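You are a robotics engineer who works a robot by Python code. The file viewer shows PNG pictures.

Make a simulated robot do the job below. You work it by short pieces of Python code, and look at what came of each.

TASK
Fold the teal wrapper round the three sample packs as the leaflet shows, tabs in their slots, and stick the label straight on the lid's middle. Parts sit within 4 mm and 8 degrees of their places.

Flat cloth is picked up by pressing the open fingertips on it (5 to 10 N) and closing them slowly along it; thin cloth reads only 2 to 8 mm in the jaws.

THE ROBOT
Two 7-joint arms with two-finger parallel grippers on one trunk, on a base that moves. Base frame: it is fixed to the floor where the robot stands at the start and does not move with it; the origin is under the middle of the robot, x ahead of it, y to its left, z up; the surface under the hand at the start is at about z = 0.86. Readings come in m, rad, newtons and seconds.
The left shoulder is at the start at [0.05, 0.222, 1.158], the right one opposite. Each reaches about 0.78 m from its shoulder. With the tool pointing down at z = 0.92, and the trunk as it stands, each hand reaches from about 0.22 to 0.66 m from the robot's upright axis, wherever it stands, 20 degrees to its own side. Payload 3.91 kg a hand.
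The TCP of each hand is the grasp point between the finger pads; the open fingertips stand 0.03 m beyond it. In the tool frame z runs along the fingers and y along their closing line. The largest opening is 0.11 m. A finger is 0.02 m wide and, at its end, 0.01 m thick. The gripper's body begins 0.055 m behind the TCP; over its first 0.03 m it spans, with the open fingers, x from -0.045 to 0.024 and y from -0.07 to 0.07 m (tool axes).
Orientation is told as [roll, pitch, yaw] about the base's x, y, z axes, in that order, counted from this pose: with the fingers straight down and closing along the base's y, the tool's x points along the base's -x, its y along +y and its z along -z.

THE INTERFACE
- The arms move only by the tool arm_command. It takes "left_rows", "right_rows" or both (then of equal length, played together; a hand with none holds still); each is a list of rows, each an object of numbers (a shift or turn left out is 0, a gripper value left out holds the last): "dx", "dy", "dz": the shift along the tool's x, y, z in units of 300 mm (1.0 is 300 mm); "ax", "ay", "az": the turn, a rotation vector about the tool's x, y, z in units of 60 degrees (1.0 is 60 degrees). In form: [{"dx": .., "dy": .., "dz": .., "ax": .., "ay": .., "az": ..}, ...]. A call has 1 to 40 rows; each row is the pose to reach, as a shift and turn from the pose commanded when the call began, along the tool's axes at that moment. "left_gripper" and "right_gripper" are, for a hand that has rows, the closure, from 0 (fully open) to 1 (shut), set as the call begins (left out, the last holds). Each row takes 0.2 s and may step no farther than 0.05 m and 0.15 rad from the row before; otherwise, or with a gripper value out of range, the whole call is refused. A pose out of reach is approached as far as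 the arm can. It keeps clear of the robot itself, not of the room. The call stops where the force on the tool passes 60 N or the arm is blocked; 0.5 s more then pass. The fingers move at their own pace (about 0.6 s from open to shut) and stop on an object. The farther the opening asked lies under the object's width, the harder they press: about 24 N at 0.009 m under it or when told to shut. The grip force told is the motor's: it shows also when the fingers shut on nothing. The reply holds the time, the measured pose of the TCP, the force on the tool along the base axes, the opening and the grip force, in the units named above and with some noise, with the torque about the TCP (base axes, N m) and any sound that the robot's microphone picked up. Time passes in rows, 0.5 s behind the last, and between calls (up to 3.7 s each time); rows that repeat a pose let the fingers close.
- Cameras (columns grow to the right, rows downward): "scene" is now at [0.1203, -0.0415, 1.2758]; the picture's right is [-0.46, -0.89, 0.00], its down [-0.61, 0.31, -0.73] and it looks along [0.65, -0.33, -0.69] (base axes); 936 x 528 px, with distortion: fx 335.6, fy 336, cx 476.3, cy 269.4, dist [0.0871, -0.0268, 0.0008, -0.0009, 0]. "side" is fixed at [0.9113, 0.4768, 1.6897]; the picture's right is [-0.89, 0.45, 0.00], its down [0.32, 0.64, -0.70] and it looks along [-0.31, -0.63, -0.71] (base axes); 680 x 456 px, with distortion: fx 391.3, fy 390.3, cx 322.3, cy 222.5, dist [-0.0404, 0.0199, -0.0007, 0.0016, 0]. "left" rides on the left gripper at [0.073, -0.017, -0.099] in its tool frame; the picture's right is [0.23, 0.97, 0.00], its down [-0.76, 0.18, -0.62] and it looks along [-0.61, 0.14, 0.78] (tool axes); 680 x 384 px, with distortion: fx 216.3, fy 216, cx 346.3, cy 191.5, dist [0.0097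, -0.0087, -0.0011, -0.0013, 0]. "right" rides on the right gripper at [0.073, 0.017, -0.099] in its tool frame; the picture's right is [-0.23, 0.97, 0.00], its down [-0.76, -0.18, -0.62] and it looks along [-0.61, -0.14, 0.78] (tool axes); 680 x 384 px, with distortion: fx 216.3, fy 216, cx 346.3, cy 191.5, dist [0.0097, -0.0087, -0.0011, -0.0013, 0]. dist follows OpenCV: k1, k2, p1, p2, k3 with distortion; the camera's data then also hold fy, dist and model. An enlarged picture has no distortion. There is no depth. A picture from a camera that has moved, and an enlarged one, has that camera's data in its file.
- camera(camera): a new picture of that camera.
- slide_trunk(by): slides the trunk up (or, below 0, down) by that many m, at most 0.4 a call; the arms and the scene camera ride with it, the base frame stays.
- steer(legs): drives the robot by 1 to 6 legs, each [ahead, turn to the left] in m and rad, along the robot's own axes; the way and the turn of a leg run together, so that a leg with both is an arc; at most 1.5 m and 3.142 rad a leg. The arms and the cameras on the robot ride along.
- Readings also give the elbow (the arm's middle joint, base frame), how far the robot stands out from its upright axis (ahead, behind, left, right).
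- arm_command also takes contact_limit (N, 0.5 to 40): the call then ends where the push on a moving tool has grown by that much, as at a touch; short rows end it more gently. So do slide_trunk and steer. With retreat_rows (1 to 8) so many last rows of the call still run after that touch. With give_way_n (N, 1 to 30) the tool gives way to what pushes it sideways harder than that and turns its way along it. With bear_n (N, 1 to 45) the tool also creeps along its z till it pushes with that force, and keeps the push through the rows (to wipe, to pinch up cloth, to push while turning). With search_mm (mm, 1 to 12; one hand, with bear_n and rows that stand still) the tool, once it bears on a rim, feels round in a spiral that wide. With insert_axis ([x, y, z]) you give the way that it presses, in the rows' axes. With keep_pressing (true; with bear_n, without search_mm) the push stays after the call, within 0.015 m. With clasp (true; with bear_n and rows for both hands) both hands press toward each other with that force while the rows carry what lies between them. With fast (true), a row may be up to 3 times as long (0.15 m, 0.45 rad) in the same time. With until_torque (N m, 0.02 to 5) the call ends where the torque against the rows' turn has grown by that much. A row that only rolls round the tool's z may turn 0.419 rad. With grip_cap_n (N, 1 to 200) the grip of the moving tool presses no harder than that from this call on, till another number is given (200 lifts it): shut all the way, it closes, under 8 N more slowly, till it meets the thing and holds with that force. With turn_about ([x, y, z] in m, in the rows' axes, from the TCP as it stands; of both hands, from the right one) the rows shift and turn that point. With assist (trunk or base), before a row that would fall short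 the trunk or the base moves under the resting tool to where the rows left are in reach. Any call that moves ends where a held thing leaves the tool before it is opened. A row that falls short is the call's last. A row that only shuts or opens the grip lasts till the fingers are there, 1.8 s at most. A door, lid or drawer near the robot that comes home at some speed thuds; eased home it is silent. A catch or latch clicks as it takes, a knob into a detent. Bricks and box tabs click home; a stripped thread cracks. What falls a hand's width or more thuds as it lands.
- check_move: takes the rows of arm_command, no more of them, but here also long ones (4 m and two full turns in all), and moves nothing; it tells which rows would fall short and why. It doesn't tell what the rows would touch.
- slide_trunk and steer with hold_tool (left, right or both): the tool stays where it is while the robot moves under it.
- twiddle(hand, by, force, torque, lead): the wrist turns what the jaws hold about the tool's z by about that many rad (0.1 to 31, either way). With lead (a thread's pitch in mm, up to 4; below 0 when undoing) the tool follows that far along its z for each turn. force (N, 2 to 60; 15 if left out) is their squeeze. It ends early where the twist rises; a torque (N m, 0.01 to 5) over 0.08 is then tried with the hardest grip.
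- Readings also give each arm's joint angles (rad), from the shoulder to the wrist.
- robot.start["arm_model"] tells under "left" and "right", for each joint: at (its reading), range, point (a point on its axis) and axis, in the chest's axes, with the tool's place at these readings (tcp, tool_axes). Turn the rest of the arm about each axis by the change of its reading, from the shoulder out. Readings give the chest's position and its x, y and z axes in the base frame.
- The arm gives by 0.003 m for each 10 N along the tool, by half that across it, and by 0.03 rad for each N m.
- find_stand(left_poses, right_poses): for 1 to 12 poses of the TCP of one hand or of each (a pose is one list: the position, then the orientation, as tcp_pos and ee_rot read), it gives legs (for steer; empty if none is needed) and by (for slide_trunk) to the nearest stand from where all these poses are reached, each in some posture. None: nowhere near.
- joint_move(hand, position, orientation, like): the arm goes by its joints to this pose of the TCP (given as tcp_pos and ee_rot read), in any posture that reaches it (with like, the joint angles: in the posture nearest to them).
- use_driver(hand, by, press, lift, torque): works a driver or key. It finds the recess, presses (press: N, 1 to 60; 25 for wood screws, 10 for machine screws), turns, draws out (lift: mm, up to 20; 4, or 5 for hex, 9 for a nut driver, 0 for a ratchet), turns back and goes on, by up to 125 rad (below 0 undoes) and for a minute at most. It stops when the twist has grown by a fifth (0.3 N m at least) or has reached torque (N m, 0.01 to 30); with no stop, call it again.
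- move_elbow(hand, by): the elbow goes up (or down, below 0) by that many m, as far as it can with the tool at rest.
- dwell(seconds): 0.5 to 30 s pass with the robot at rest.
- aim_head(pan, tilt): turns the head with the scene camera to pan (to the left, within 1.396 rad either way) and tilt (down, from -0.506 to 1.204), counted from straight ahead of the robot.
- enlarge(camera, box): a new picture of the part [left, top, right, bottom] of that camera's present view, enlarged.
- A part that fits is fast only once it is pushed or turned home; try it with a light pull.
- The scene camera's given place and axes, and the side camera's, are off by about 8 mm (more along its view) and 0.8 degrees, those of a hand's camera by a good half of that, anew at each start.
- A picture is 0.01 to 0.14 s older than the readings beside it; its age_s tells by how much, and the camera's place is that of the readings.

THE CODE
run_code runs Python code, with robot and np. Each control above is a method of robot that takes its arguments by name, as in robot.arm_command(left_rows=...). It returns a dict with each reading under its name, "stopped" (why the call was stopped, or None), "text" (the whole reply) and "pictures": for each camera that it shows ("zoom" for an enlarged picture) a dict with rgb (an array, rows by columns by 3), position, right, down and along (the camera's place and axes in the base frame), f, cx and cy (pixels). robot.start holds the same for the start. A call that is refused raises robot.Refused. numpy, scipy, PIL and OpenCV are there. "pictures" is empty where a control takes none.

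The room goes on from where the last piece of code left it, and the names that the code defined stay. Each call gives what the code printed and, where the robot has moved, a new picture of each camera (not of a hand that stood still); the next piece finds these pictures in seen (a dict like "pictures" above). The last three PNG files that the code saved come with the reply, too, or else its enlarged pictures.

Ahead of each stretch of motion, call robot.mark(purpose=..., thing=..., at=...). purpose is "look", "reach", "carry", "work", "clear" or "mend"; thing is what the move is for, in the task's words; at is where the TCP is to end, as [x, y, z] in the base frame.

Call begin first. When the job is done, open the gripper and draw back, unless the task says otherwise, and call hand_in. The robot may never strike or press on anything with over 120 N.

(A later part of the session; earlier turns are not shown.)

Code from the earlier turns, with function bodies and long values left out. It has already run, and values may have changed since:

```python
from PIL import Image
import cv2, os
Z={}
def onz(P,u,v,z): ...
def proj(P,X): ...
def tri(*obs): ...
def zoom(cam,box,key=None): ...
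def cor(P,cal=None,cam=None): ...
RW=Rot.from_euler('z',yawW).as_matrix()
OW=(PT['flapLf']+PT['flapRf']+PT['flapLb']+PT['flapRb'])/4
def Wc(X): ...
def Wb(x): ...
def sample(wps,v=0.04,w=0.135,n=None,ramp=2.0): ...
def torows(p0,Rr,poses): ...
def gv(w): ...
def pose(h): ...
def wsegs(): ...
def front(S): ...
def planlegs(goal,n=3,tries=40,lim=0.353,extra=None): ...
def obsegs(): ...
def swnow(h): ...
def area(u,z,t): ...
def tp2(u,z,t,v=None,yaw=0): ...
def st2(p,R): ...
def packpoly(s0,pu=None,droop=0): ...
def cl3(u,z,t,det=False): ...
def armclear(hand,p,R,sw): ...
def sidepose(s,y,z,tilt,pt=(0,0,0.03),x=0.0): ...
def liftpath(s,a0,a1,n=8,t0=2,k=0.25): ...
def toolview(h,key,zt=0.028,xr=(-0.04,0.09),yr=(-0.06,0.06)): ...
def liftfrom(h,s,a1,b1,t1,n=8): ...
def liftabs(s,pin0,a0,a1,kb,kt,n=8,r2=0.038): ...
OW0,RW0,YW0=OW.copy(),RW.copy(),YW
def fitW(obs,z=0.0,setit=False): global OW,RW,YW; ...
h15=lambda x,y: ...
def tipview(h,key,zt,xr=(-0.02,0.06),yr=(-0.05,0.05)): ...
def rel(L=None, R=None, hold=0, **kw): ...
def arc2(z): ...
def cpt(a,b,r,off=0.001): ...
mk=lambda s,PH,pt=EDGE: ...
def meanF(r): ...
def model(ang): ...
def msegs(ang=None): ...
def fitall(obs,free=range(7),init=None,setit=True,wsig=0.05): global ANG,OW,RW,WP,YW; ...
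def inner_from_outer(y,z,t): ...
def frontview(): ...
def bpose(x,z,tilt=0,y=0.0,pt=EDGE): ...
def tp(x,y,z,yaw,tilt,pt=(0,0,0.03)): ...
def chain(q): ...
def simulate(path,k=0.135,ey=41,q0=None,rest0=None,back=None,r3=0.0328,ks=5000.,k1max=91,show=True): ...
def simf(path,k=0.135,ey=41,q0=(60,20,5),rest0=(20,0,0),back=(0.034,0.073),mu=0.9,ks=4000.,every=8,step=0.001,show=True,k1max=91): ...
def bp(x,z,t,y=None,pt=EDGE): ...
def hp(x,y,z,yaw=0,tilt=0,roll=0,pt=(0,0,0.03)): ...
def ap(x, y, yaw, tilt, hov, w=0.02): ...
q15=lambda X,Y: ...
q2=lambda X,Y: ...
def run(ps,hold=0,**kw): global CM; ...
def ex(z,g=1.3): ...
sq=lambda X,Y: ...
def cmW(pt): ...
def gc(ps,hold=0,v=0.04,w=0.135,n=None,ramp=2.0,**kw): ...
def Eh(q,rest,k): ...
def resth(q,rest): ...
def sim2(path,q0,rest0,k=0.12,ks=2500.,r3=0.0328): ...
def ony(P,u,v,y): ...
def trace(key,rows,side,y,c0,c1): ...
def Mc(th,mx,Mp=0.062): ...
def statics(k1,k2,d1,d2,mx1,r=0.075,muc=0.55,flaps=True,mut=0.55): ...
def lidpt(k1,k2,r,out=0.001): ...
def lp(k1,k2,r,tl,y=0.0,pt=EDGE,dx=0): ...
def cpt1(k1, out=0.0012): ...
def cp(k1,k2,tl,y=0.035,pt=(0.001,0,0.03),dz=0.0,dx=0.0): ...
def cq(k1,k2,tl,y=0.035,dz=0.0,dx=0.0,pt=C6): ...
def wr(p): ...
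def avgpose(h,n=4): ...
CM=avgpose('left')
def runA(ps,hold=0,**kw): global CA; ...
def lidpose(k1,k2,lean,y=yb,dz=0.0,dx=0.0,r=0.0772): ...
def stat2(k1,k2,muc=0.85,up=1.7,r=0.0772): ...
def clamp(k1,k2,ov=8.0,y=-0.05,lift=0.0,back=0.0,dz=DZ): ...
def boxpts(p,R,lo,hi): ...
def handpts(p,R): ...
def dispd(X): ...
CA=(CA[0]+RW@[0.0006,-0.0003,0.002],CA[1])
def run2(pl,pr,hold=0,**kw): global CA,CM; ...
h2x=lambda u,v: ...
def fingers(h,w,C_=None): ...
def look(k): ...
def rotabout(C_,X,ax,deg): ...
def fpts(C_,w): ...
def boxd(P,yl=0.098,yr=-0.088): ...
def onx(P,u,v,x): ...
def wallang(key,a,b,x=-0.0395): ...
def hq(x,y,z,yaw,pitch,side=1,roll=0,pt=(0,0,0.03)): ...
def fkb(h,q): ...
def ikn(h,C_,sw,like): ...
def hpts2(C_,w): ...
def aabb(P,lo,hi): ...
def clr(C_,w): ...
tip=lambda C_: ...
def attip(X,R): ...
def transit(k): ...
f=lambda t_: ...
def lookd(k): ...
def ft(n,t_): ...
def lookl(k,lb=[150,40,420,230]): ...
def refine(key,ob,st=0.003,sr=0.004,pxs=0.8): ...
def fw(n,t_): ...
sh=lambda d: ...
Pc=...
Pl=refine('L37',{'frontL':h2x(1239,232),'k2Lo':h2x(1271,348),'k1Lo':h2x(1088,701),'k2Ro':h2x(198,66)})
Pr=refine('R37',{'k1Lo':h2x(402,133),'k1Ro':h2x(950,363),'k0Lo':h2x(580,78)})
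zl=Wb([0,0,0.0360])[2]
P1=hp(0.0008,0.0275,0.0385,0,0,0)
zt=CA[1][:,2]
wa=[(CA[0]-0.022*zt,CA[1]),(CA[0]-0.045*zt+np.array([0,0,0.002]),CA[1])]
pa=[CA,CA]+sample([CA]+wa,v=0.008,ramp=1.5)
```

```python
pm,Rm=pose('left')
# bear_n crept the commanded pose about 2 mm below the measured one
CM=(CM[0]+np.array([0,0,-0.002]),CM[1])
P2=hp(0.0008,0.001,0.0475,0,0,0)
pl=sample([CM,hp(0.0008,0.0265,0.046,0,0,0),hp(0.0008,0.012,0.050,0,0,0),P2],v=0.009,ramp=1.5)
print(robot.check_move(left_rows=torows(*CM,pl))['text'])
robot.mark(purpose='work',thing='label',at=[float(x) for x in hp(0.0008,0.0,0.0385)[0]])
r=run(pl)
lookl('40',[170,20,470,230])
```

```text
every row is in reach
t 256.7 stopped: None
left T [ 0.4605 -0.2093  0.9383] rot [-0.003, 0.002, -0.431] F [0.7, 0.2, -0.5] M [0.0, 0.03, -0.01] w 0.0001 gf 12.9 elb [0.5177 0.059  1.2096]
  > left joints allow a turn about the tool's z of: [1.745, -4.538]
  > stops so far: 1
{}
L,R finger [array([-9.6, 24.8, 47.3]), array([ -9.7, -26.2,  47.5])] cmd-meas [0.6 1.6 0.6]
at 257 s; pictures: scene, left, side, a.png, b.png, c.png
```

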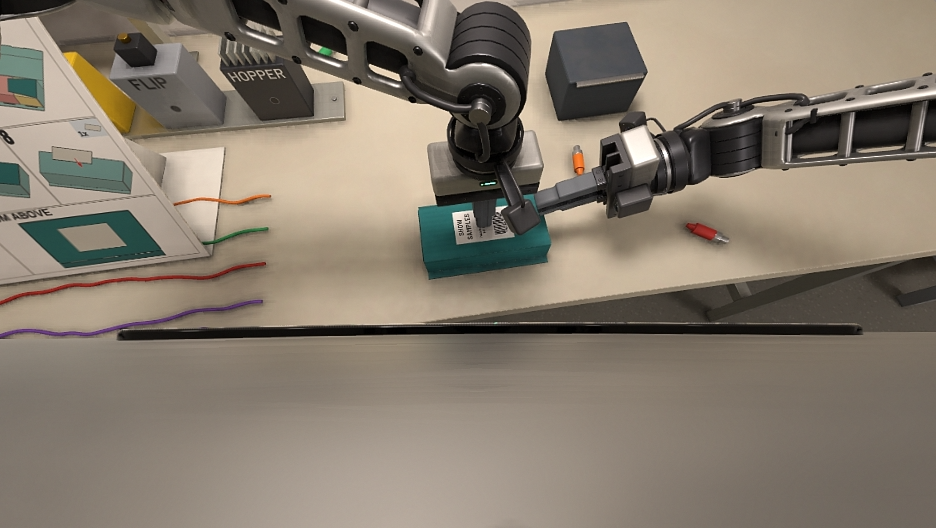

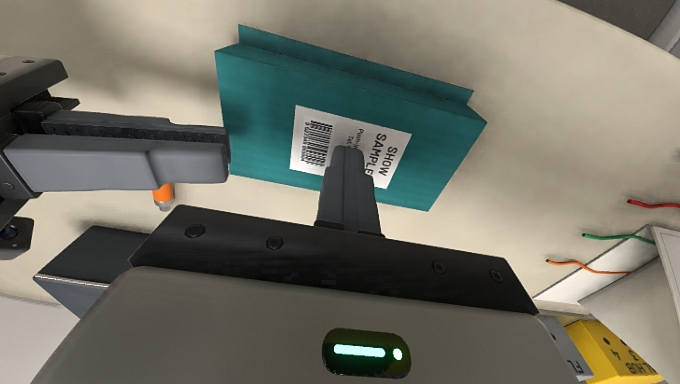

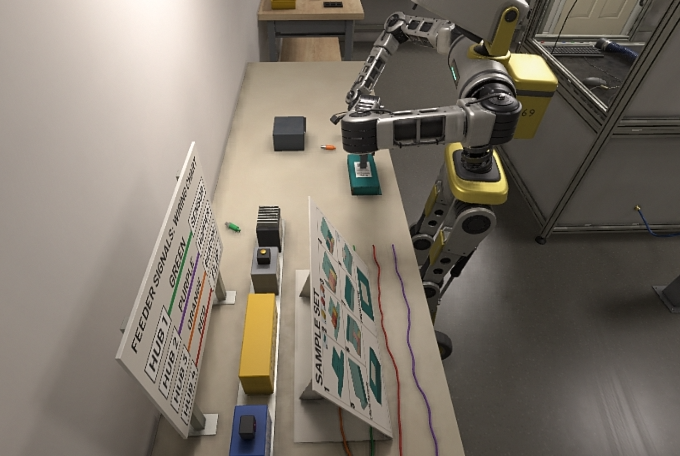

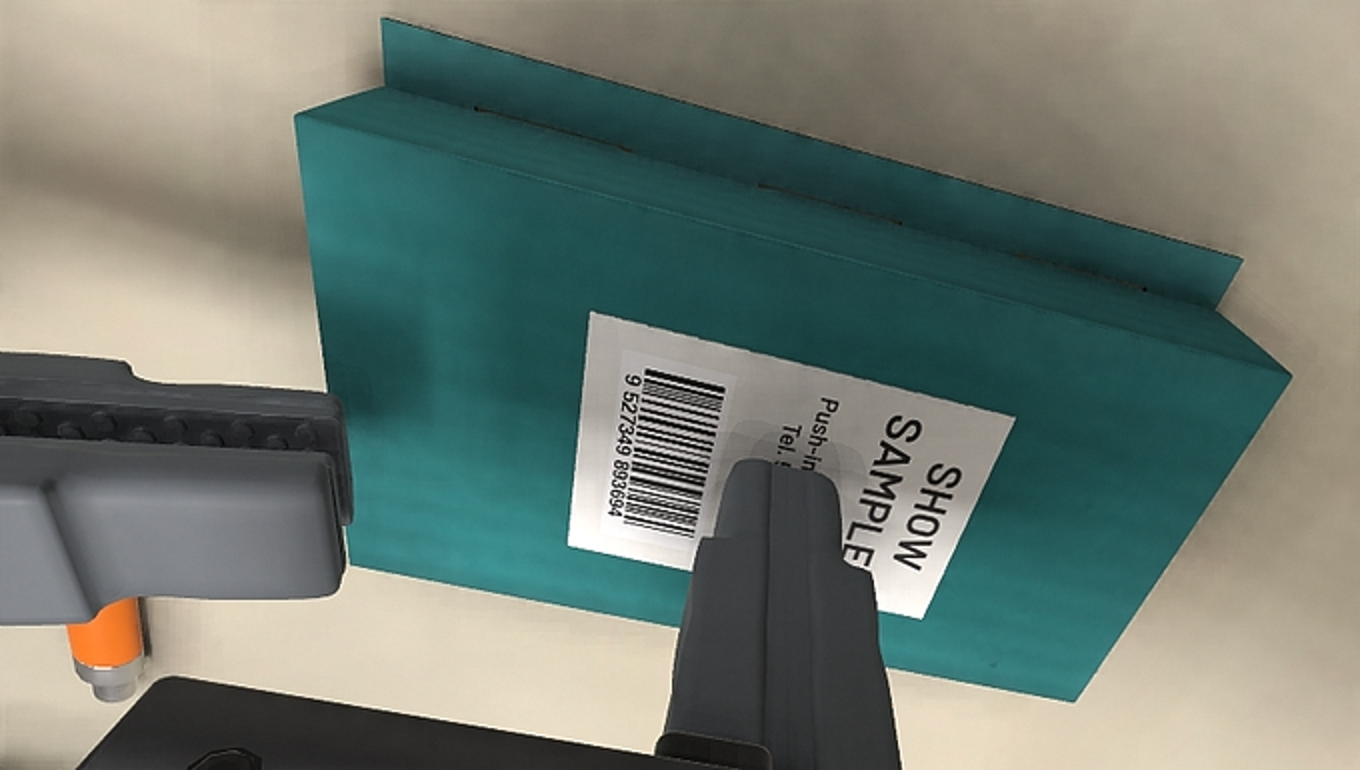

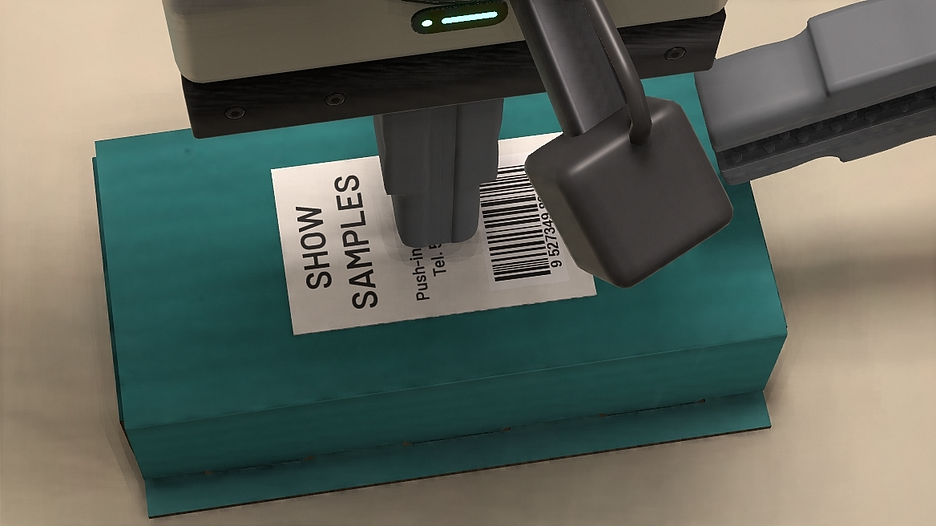

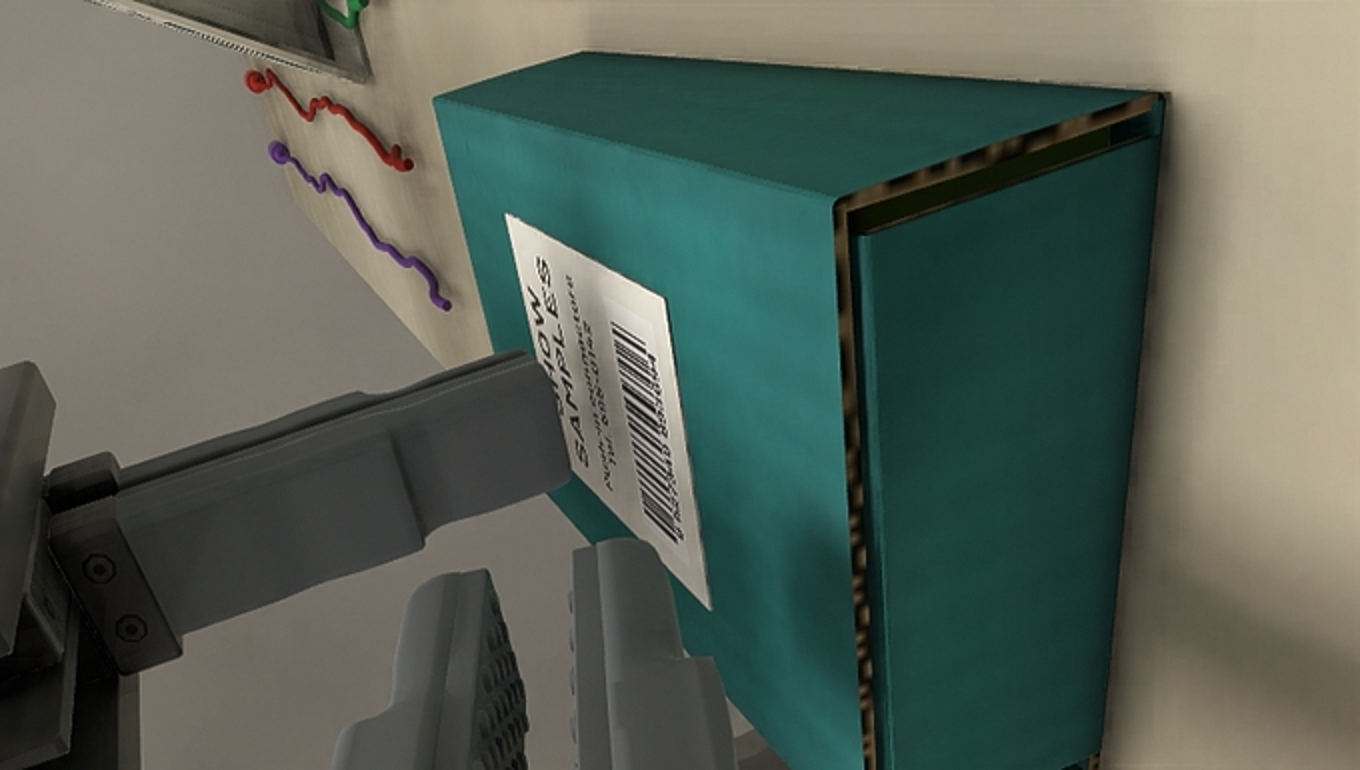

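```python
H=lambda x,z:hp(x,0.0012,z,0,0,0)
pl=[H(0.0008,z) for z in(0.0445,0.041,0.0385,0.0365,0.0352,0.0352,0.0352,0.0352)]
r=run(pl)
f1=r['left_wrist_force']
if r['stopped'] is None and 4<f1[2]<20:
    r=run([H(0.0008,0.039),H(0.002,0.044),H(0.006,0.047)])
    pl=[H(0.012,0.0475),H(0.0148,0.045)]+[H(0.0148,z) for z in(0.041,0.038,0.0355,0.0338,0.0338,0.0338,0.0338)]
    r=run(pl,left_gripper=gv(0.050))
lookl('41',[170,20,470,230])
```

```text
t 258.4 stopped: None
left T [ 0.4613 -0.2086  0.9275] rot [-0.003, 0.001, -0.432] F [0.8, 1.5, 10.4] M [0.09, 0.06, -0.04] w 0.0001 gf 13.3 elb [0.5154 0.0606 1.2043]
  > left joints allow a turn about the tool's z of: [1.745, -4.712]
  > stops so far: 1
{'left': array([-0.24,  1.26, 10.25]), 'right': array([ 0.15, -0.03, -0.22])}
L,R finger [array([-10.2,  26. ,  37.3]), array([-10.3, -25. ,  37.5])] cmd-meas [ 1.1  0.6 -1.7]
t 259.3 stopped: None
left T [ 0.4669 -0.2085  0.936 ] rot [-0.005, 0.003, -0.431] F [-0.3, -0.3, 0.2] M [0.02, 0.02, -0.01] w 0.0001 gf 13.4 elb [0.5152 0.0649 1.2112]
  > left joints allow a turn about the tool's z of: [1.571, -4.712]
  > stops so far: 1
{}
L,R finger [array([-4.2, 25.5, 46.3]), array([ -4.2, -25.5,  46.5])] cmd-meas [0.3 1.1 1.1]
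t 261.2 stopped: None
left T [ 0.4761 -0.2089  0.9277] rot [-0.001, 0.001, -0.434] F [0.8, 1.8, 12.8] M [0.22, 0.03, 0.02] w 0.0501 gf 0.5 elb [0.5146 0.0629 1.207 ]
  > left joints allow a turn about the tool's z of: [1.571, -4.712]
  > stops so far: 1
{'left': array([-1.02,  1.7 , 12.12]), 'right': array([ 0.08,  0.33, -0.11])}
L,R finger [array([ 4.7, 26.8, 36.8]), array([  4.7, -24.2,  36.8])] cmd-meas [ 0.2 -0.1 -2.5]
at 261 s; pictures: scene, left, side, a.png, b.png, c.png
```

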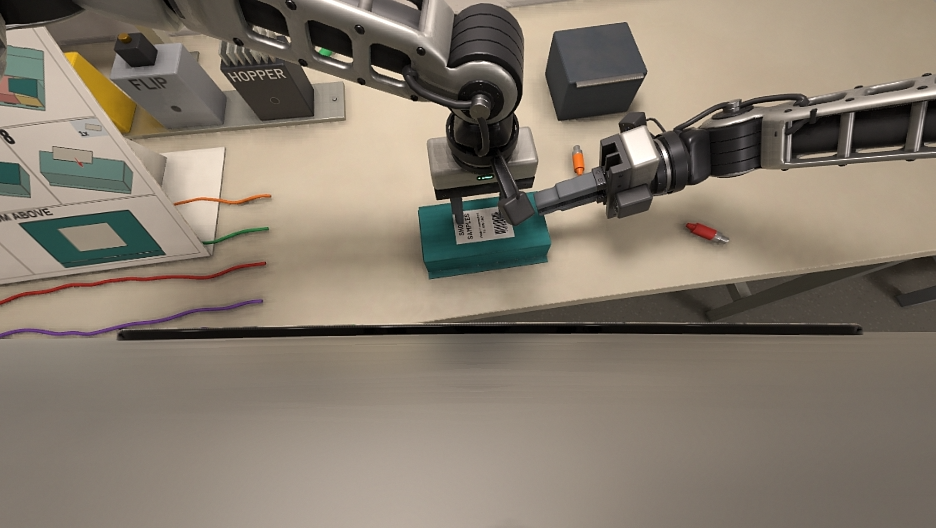

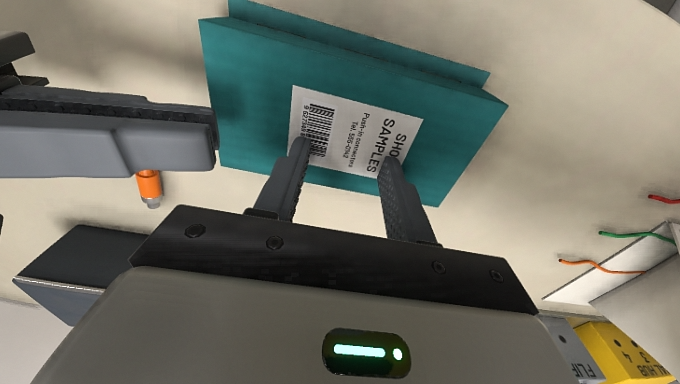

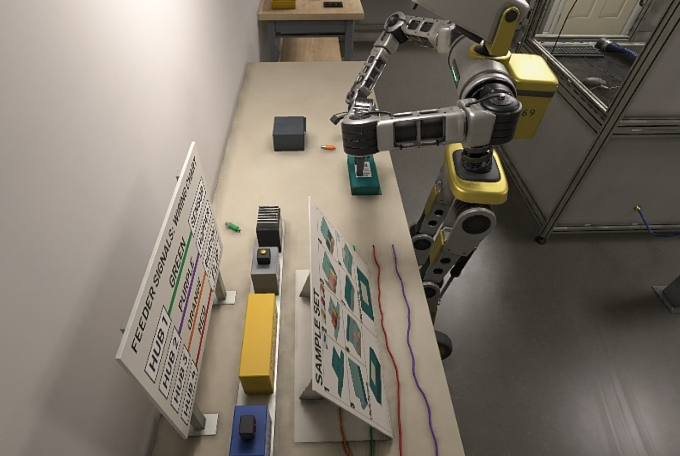

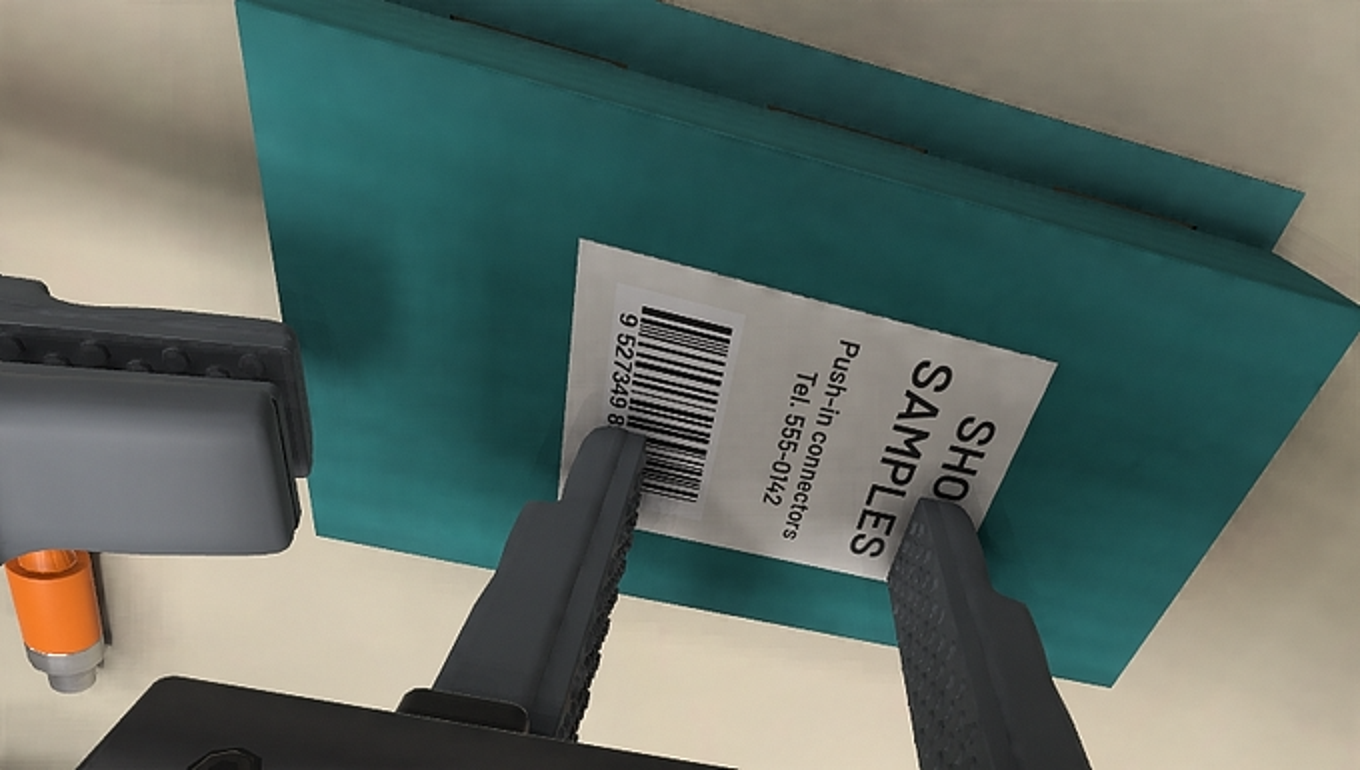

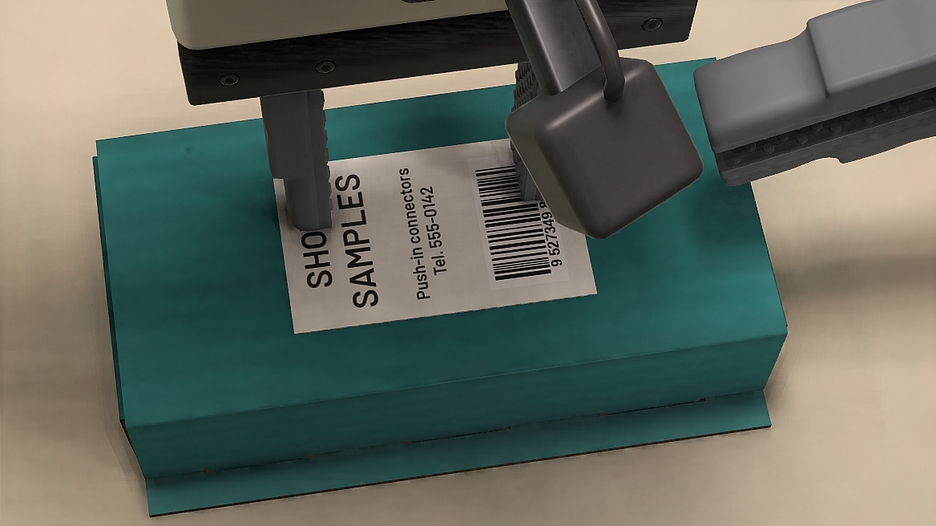

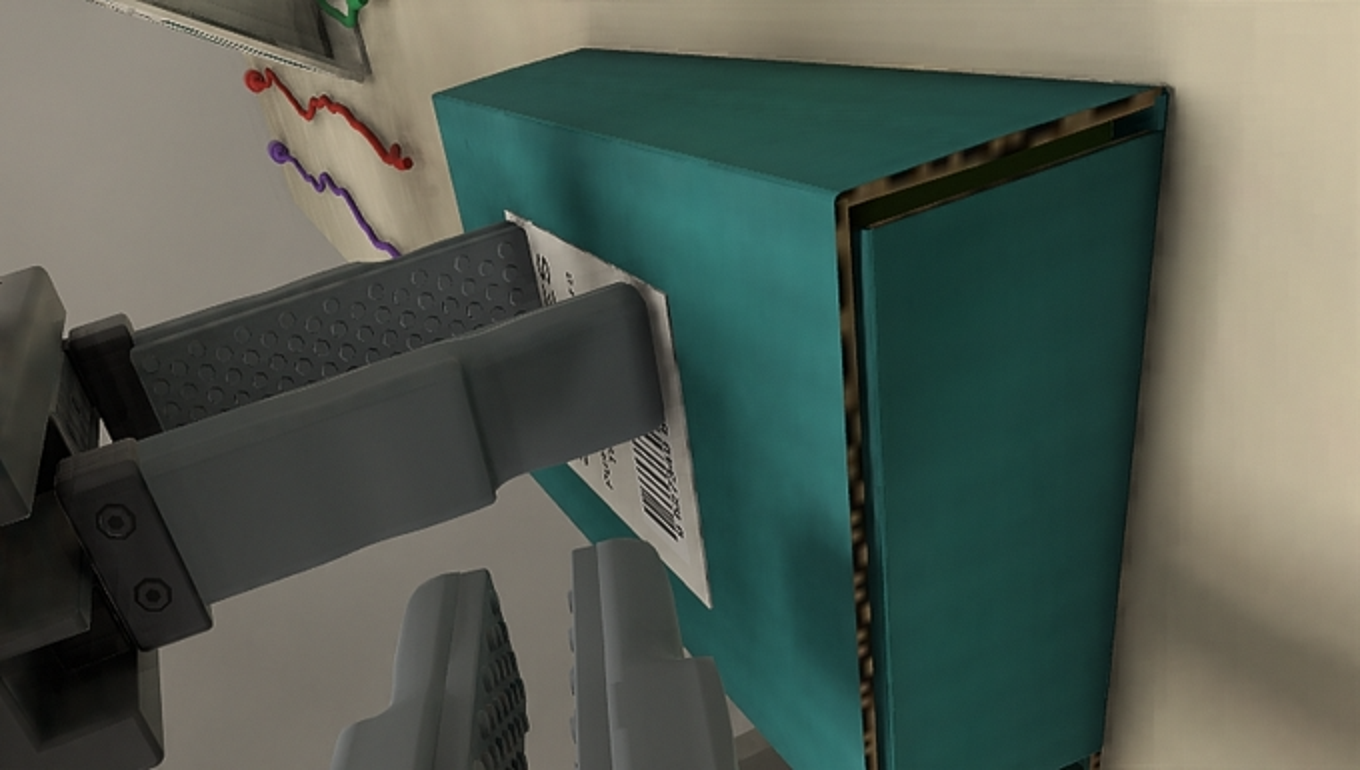

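```python
H=lambda x,z,ro=0.4:hp(x,0.0012,z,0,0,ro)
pl=[H(0.0148,0.038,0),H(0.013,0.0435,0.1),H(0.005,0.047),H(-0.005,0.047),H(-0.0122,0.0445)]+[H(-0.0132,z) for z in(0.041,0.038,0.0355,0.0335,0.0325,0.0325,0.0325,0.0325)]
robot.mark(purpose='work',thing='label',at=[float(x) for x in pl[-1][0]])
r=run(pl)
print('M in W',(RW.T@np.array(r['left_wrist_torque'])).round(2))
lookl('42',[170,20,490,240])
```

```text
t 263.9 stopped: None
left T [ 0.4475 -0.2078  0.9272] rot [-0.001, 0.001, -0.434] F [-0.5, 3.1, 17.6] M [0.03, 0.09, -0.02] w 0.0496 gf 0.0 elb [0.5171 0.0604 1.2052]
  > left joints allow a turn about the tool's z of: [1.745, -4.712]
  > stops so far: 1
{'left': array([-1.97,  2.49, 17.82]), 'right': array([-0.07,  0.07,  0.05])}
L,R finger [array([-25.3,  24.9,  36.6]), array([-25.4, -26.1,  36.6])] cmd-meas [ 2.3  1.6 -3.6]
M in W [-0.01  0.09 -0.02]
at 264 s; pictures: scene, left, side, a.png, b.png, c.png
```

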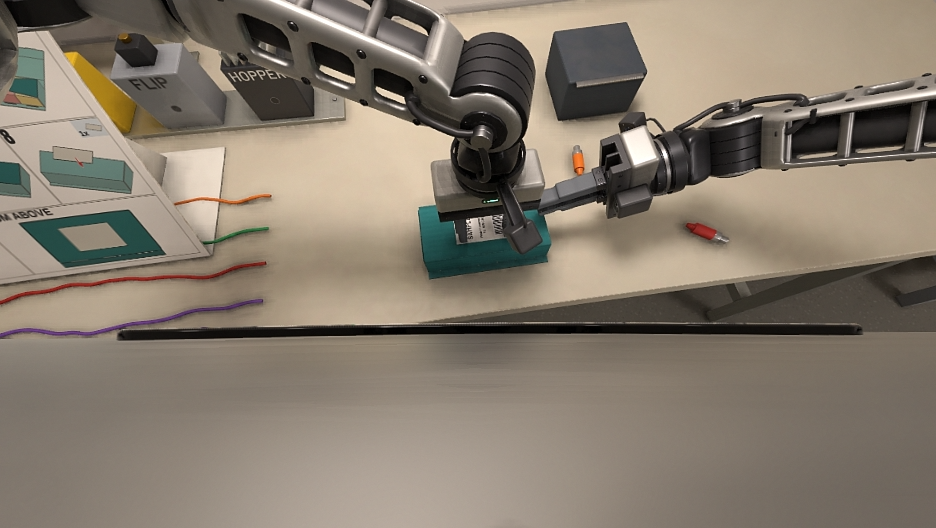

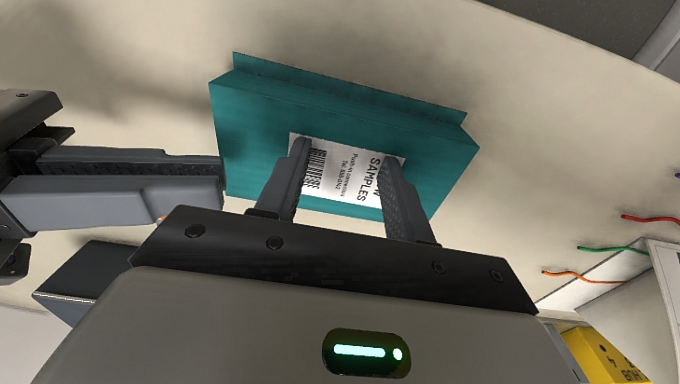

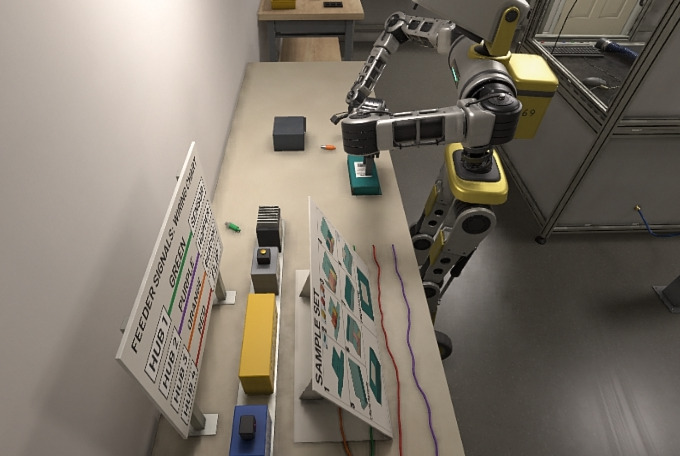

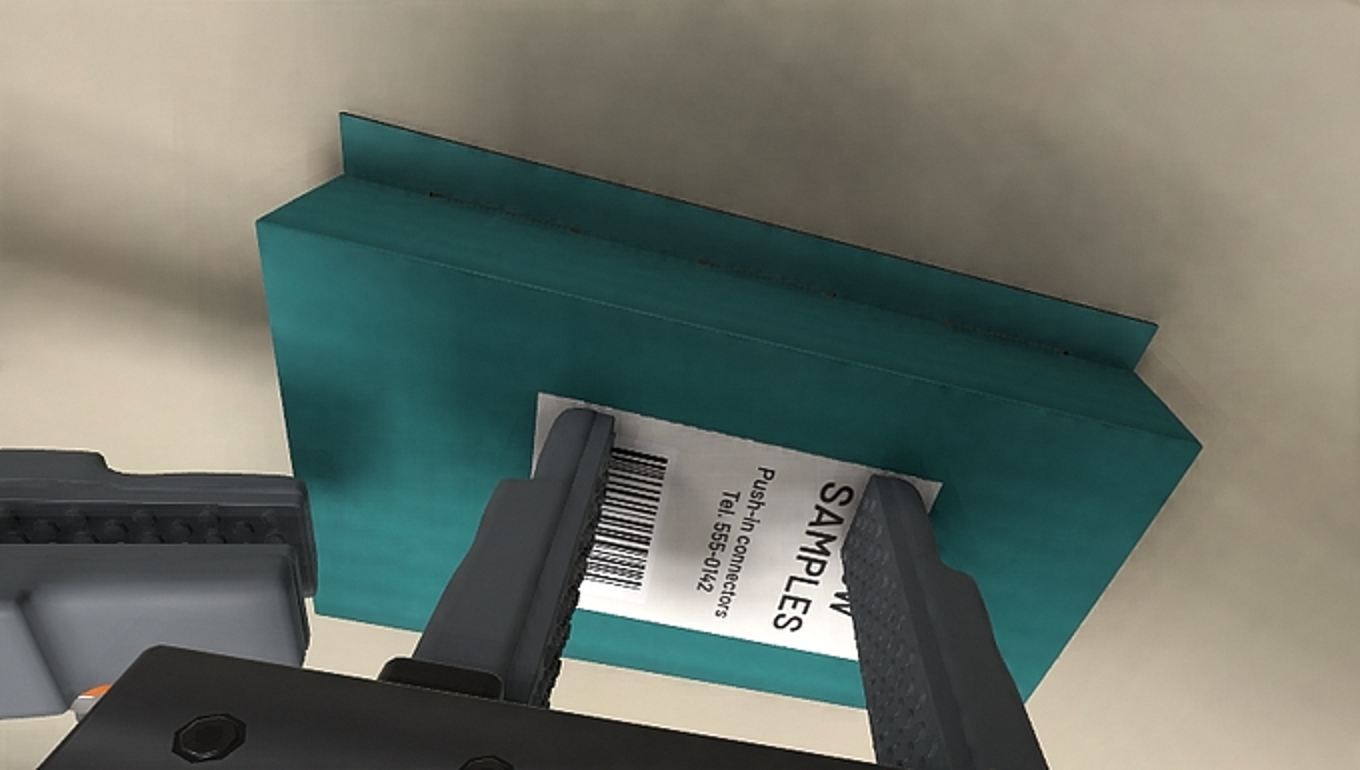

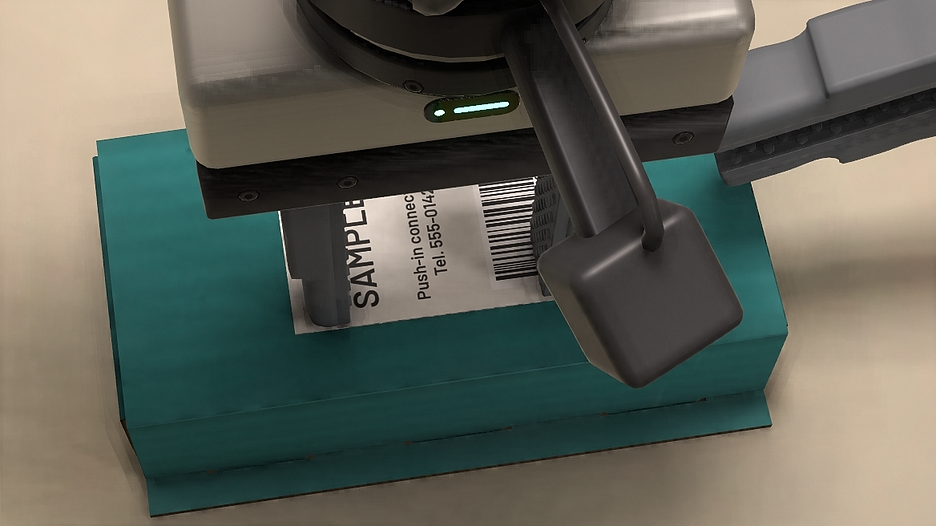

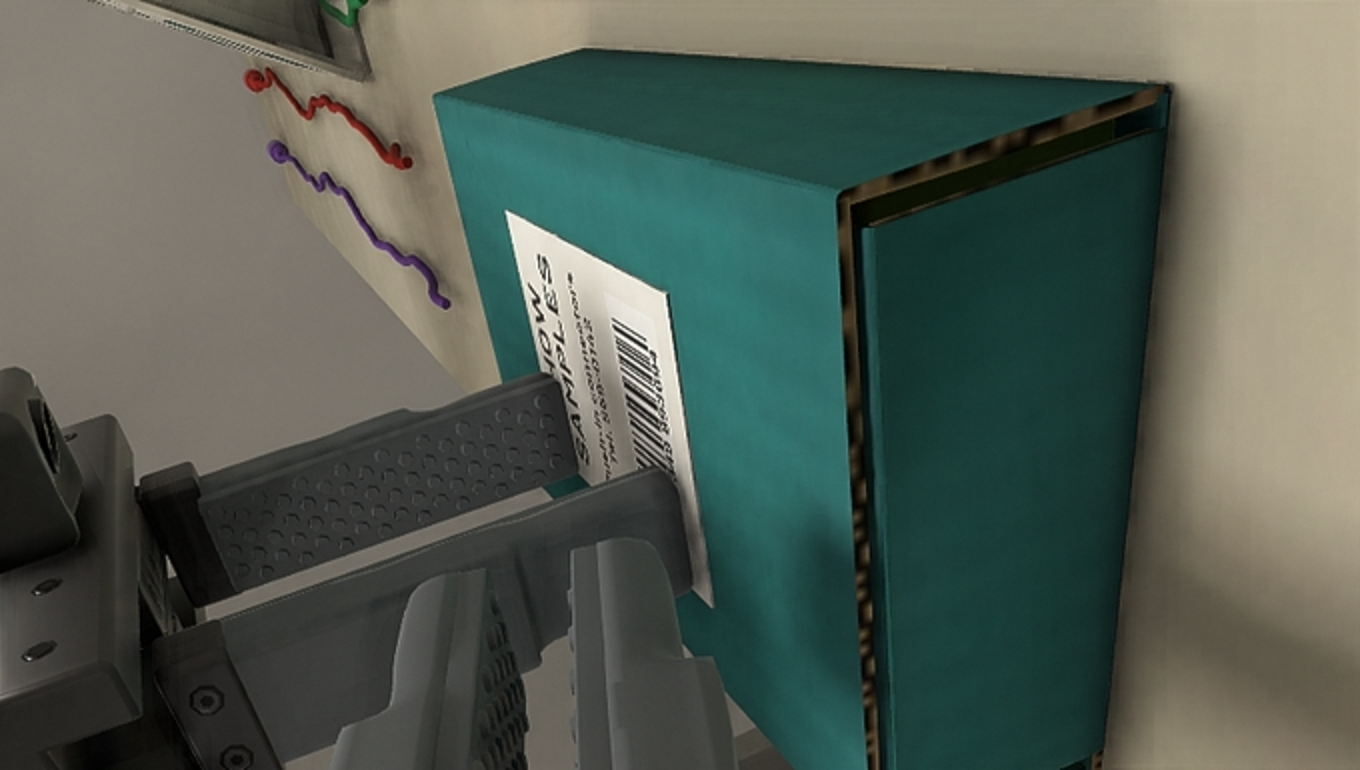

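```python
q=lambda dy:(CM[0]+RW@np.array([-0.0008,dy,0.004]),CM[1])
pl=[q(0),q(0),q(0),q(0.001),q(0.0022),q(0.0034),q(0.004),q(0.004)]
r=run(pl,bear_n=2)
fingers('left',0.05)
lookl('43',[170,20,490,240])
# where the wrapper lay at the start
M0=model(np.zeros(7));print(proj(cor(Z['wr']),np.array([OW0+RW0@M0[n] for n in('frontL','frontR')])).round(),np.linalg.norm(OW-OW0))
```

```text
t 265.7 stopped: None
left T [ 0.4476 -0.206   0.9274] rot [0.001, 0.002, -0.432] F [-0.9, -1.9, 2.6] M [-0.09, 0.1, -0.01] w 0.0499 gf 0.7 elb [0.5154 0.0605 1.2036]
  > left joints allow a turn about the tool's z of: [1.745, -4.538]
  > stops so far: 1
{}
L,R finger [array([-24.4,  27.9,  38.6]), array([-24.4, -23.1,  38.5])] cmd-meas [ 0.5  2.7 -1.5]
left finger 1 [[-4.6, 27.3, 38.1], [-4.6, 37.3, 38.1], [-24.6, 27.4, 38.1], [-24.6, 37.4, 38.1]]
left finger -1 [[-4.6, -22.7, 37.9], [-4.6, -32.7, 37.9], [-24.6, -22.6, 38.0], [-24.6, -32.6, 37.9]]
[[273. 414.]
 [673. 441.]] 0.052290166368869455
at 266 s; pictures: scene, side, a.png, b.png, c.png
```

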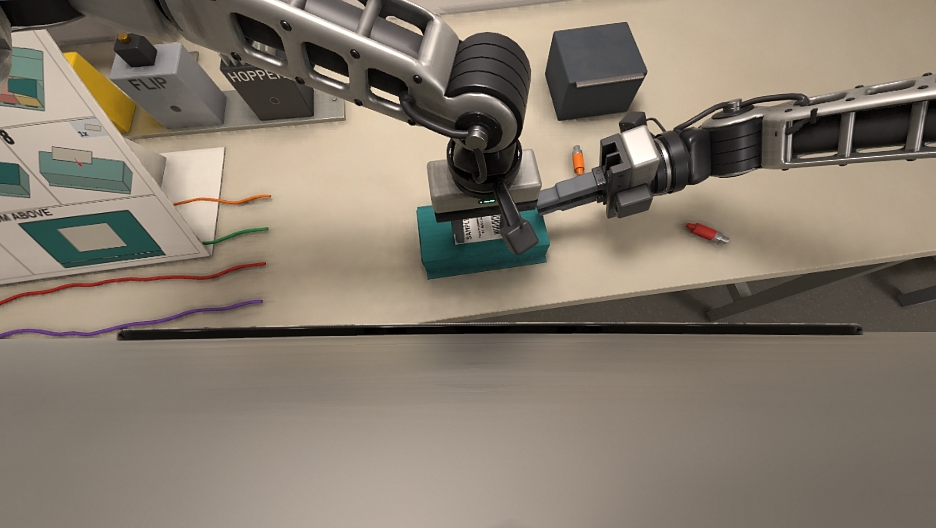

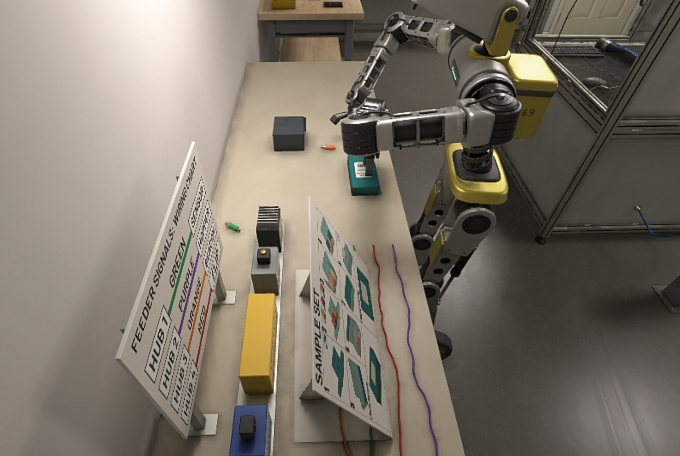

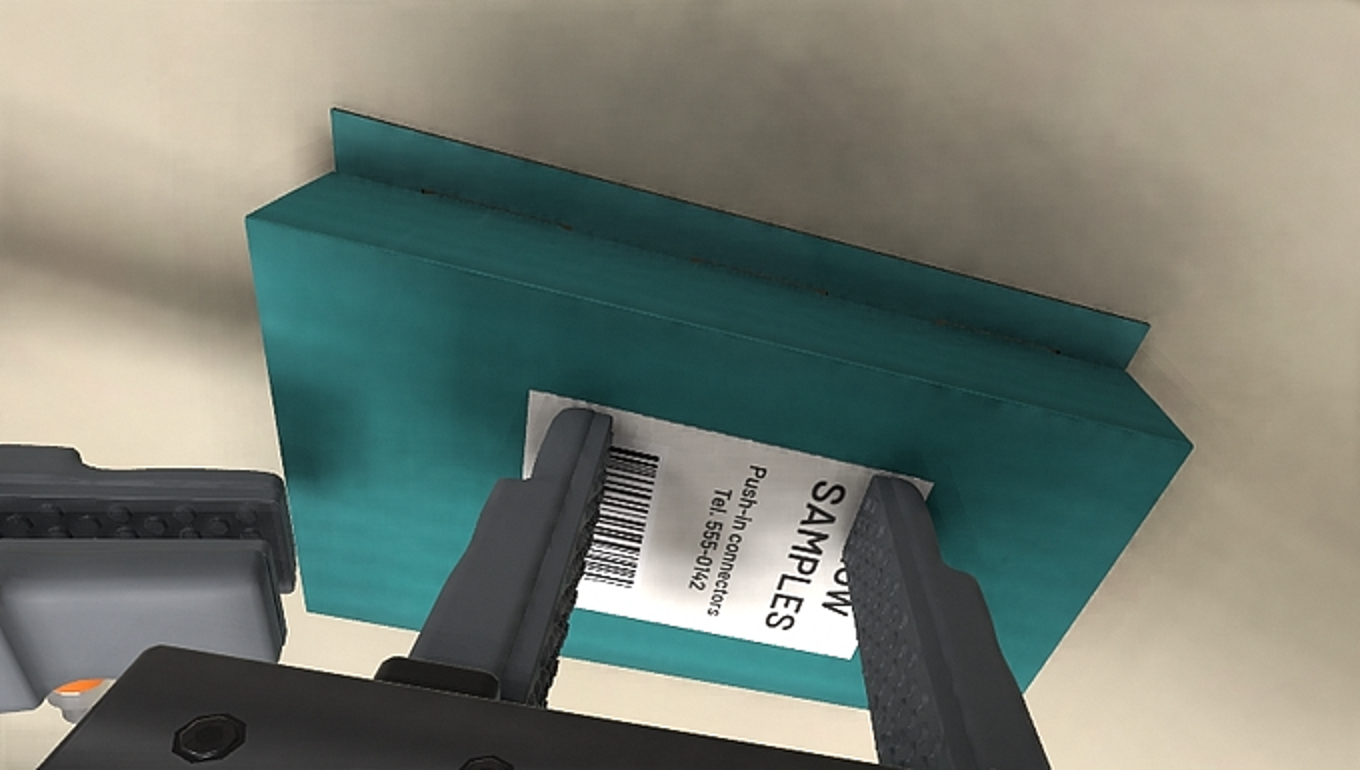

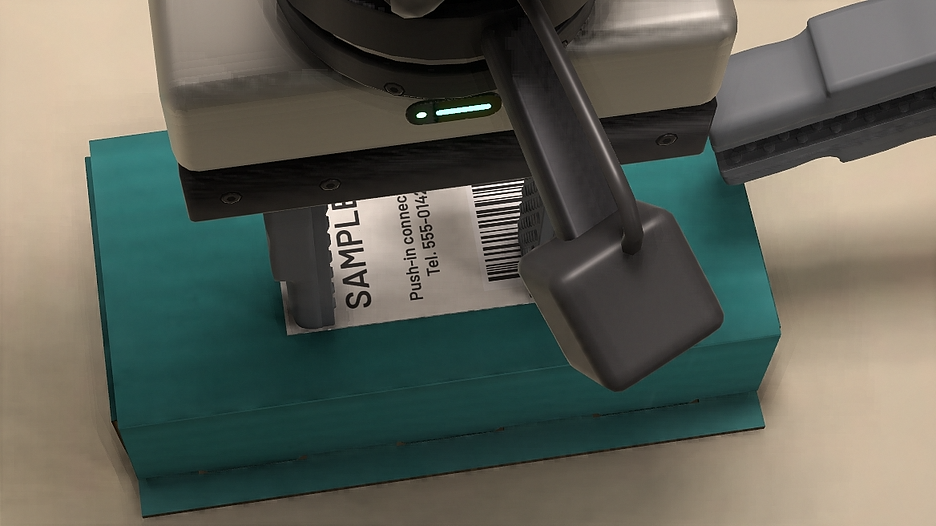

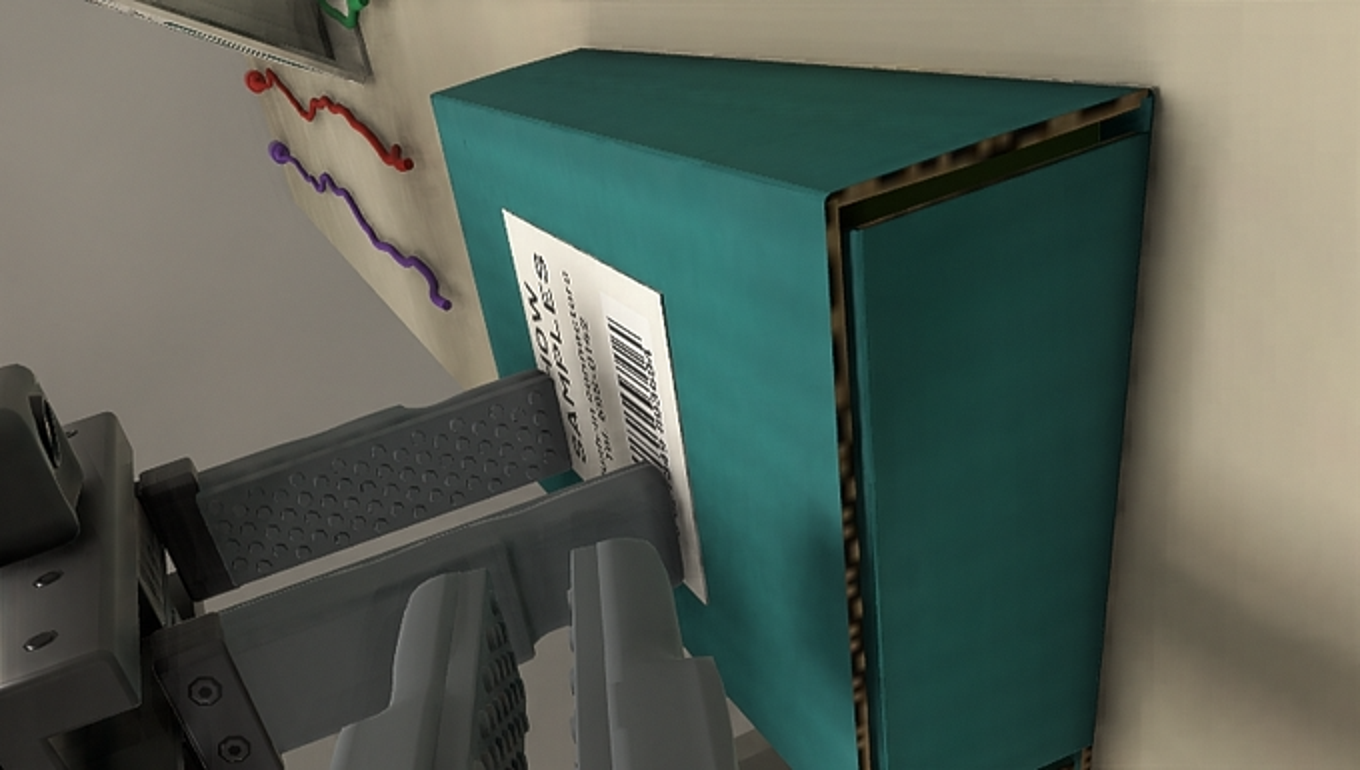

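```python
im=np.ascontiguousarray(Z['wr']['rgb']).copy()
for u,v in proj(cor(Z['wr']),np.array([OW0+RW0@M0[n] for n in('frontL','frontR')])): cv2.circle(im,(int(round(u)),int(round(v))),5,(255,0,0),1)
for u,v in proj(cor(Z['wr']),np.array([Wb(M0[n]) for n in('frontL','frontR')])): cv2.circle(im,(int(round(u)),int(round(v))),5,(0,0,255),1)
Image.fromarray(im).save('b.png')
c=proj(cor(Z['Sf']),Wb([0,0.04,0.02]))[0]
P=zoom('side',[c[0]-30,c[1]-20,c[0]+30,c[1]+20],'S43');Image.fromarray(P['rgb']).resize((P['rgb'].shape[1]*2,P['rgb'].shape[0]*2),Image.BICUBIC).save('c.png')
P=zoom('scene',[400,215,470,285],'C43z');Image.fromarray(P['rgb']).save('a.png')
```

```text
at 266 s; pictures: b.png, c.png, a.png
```

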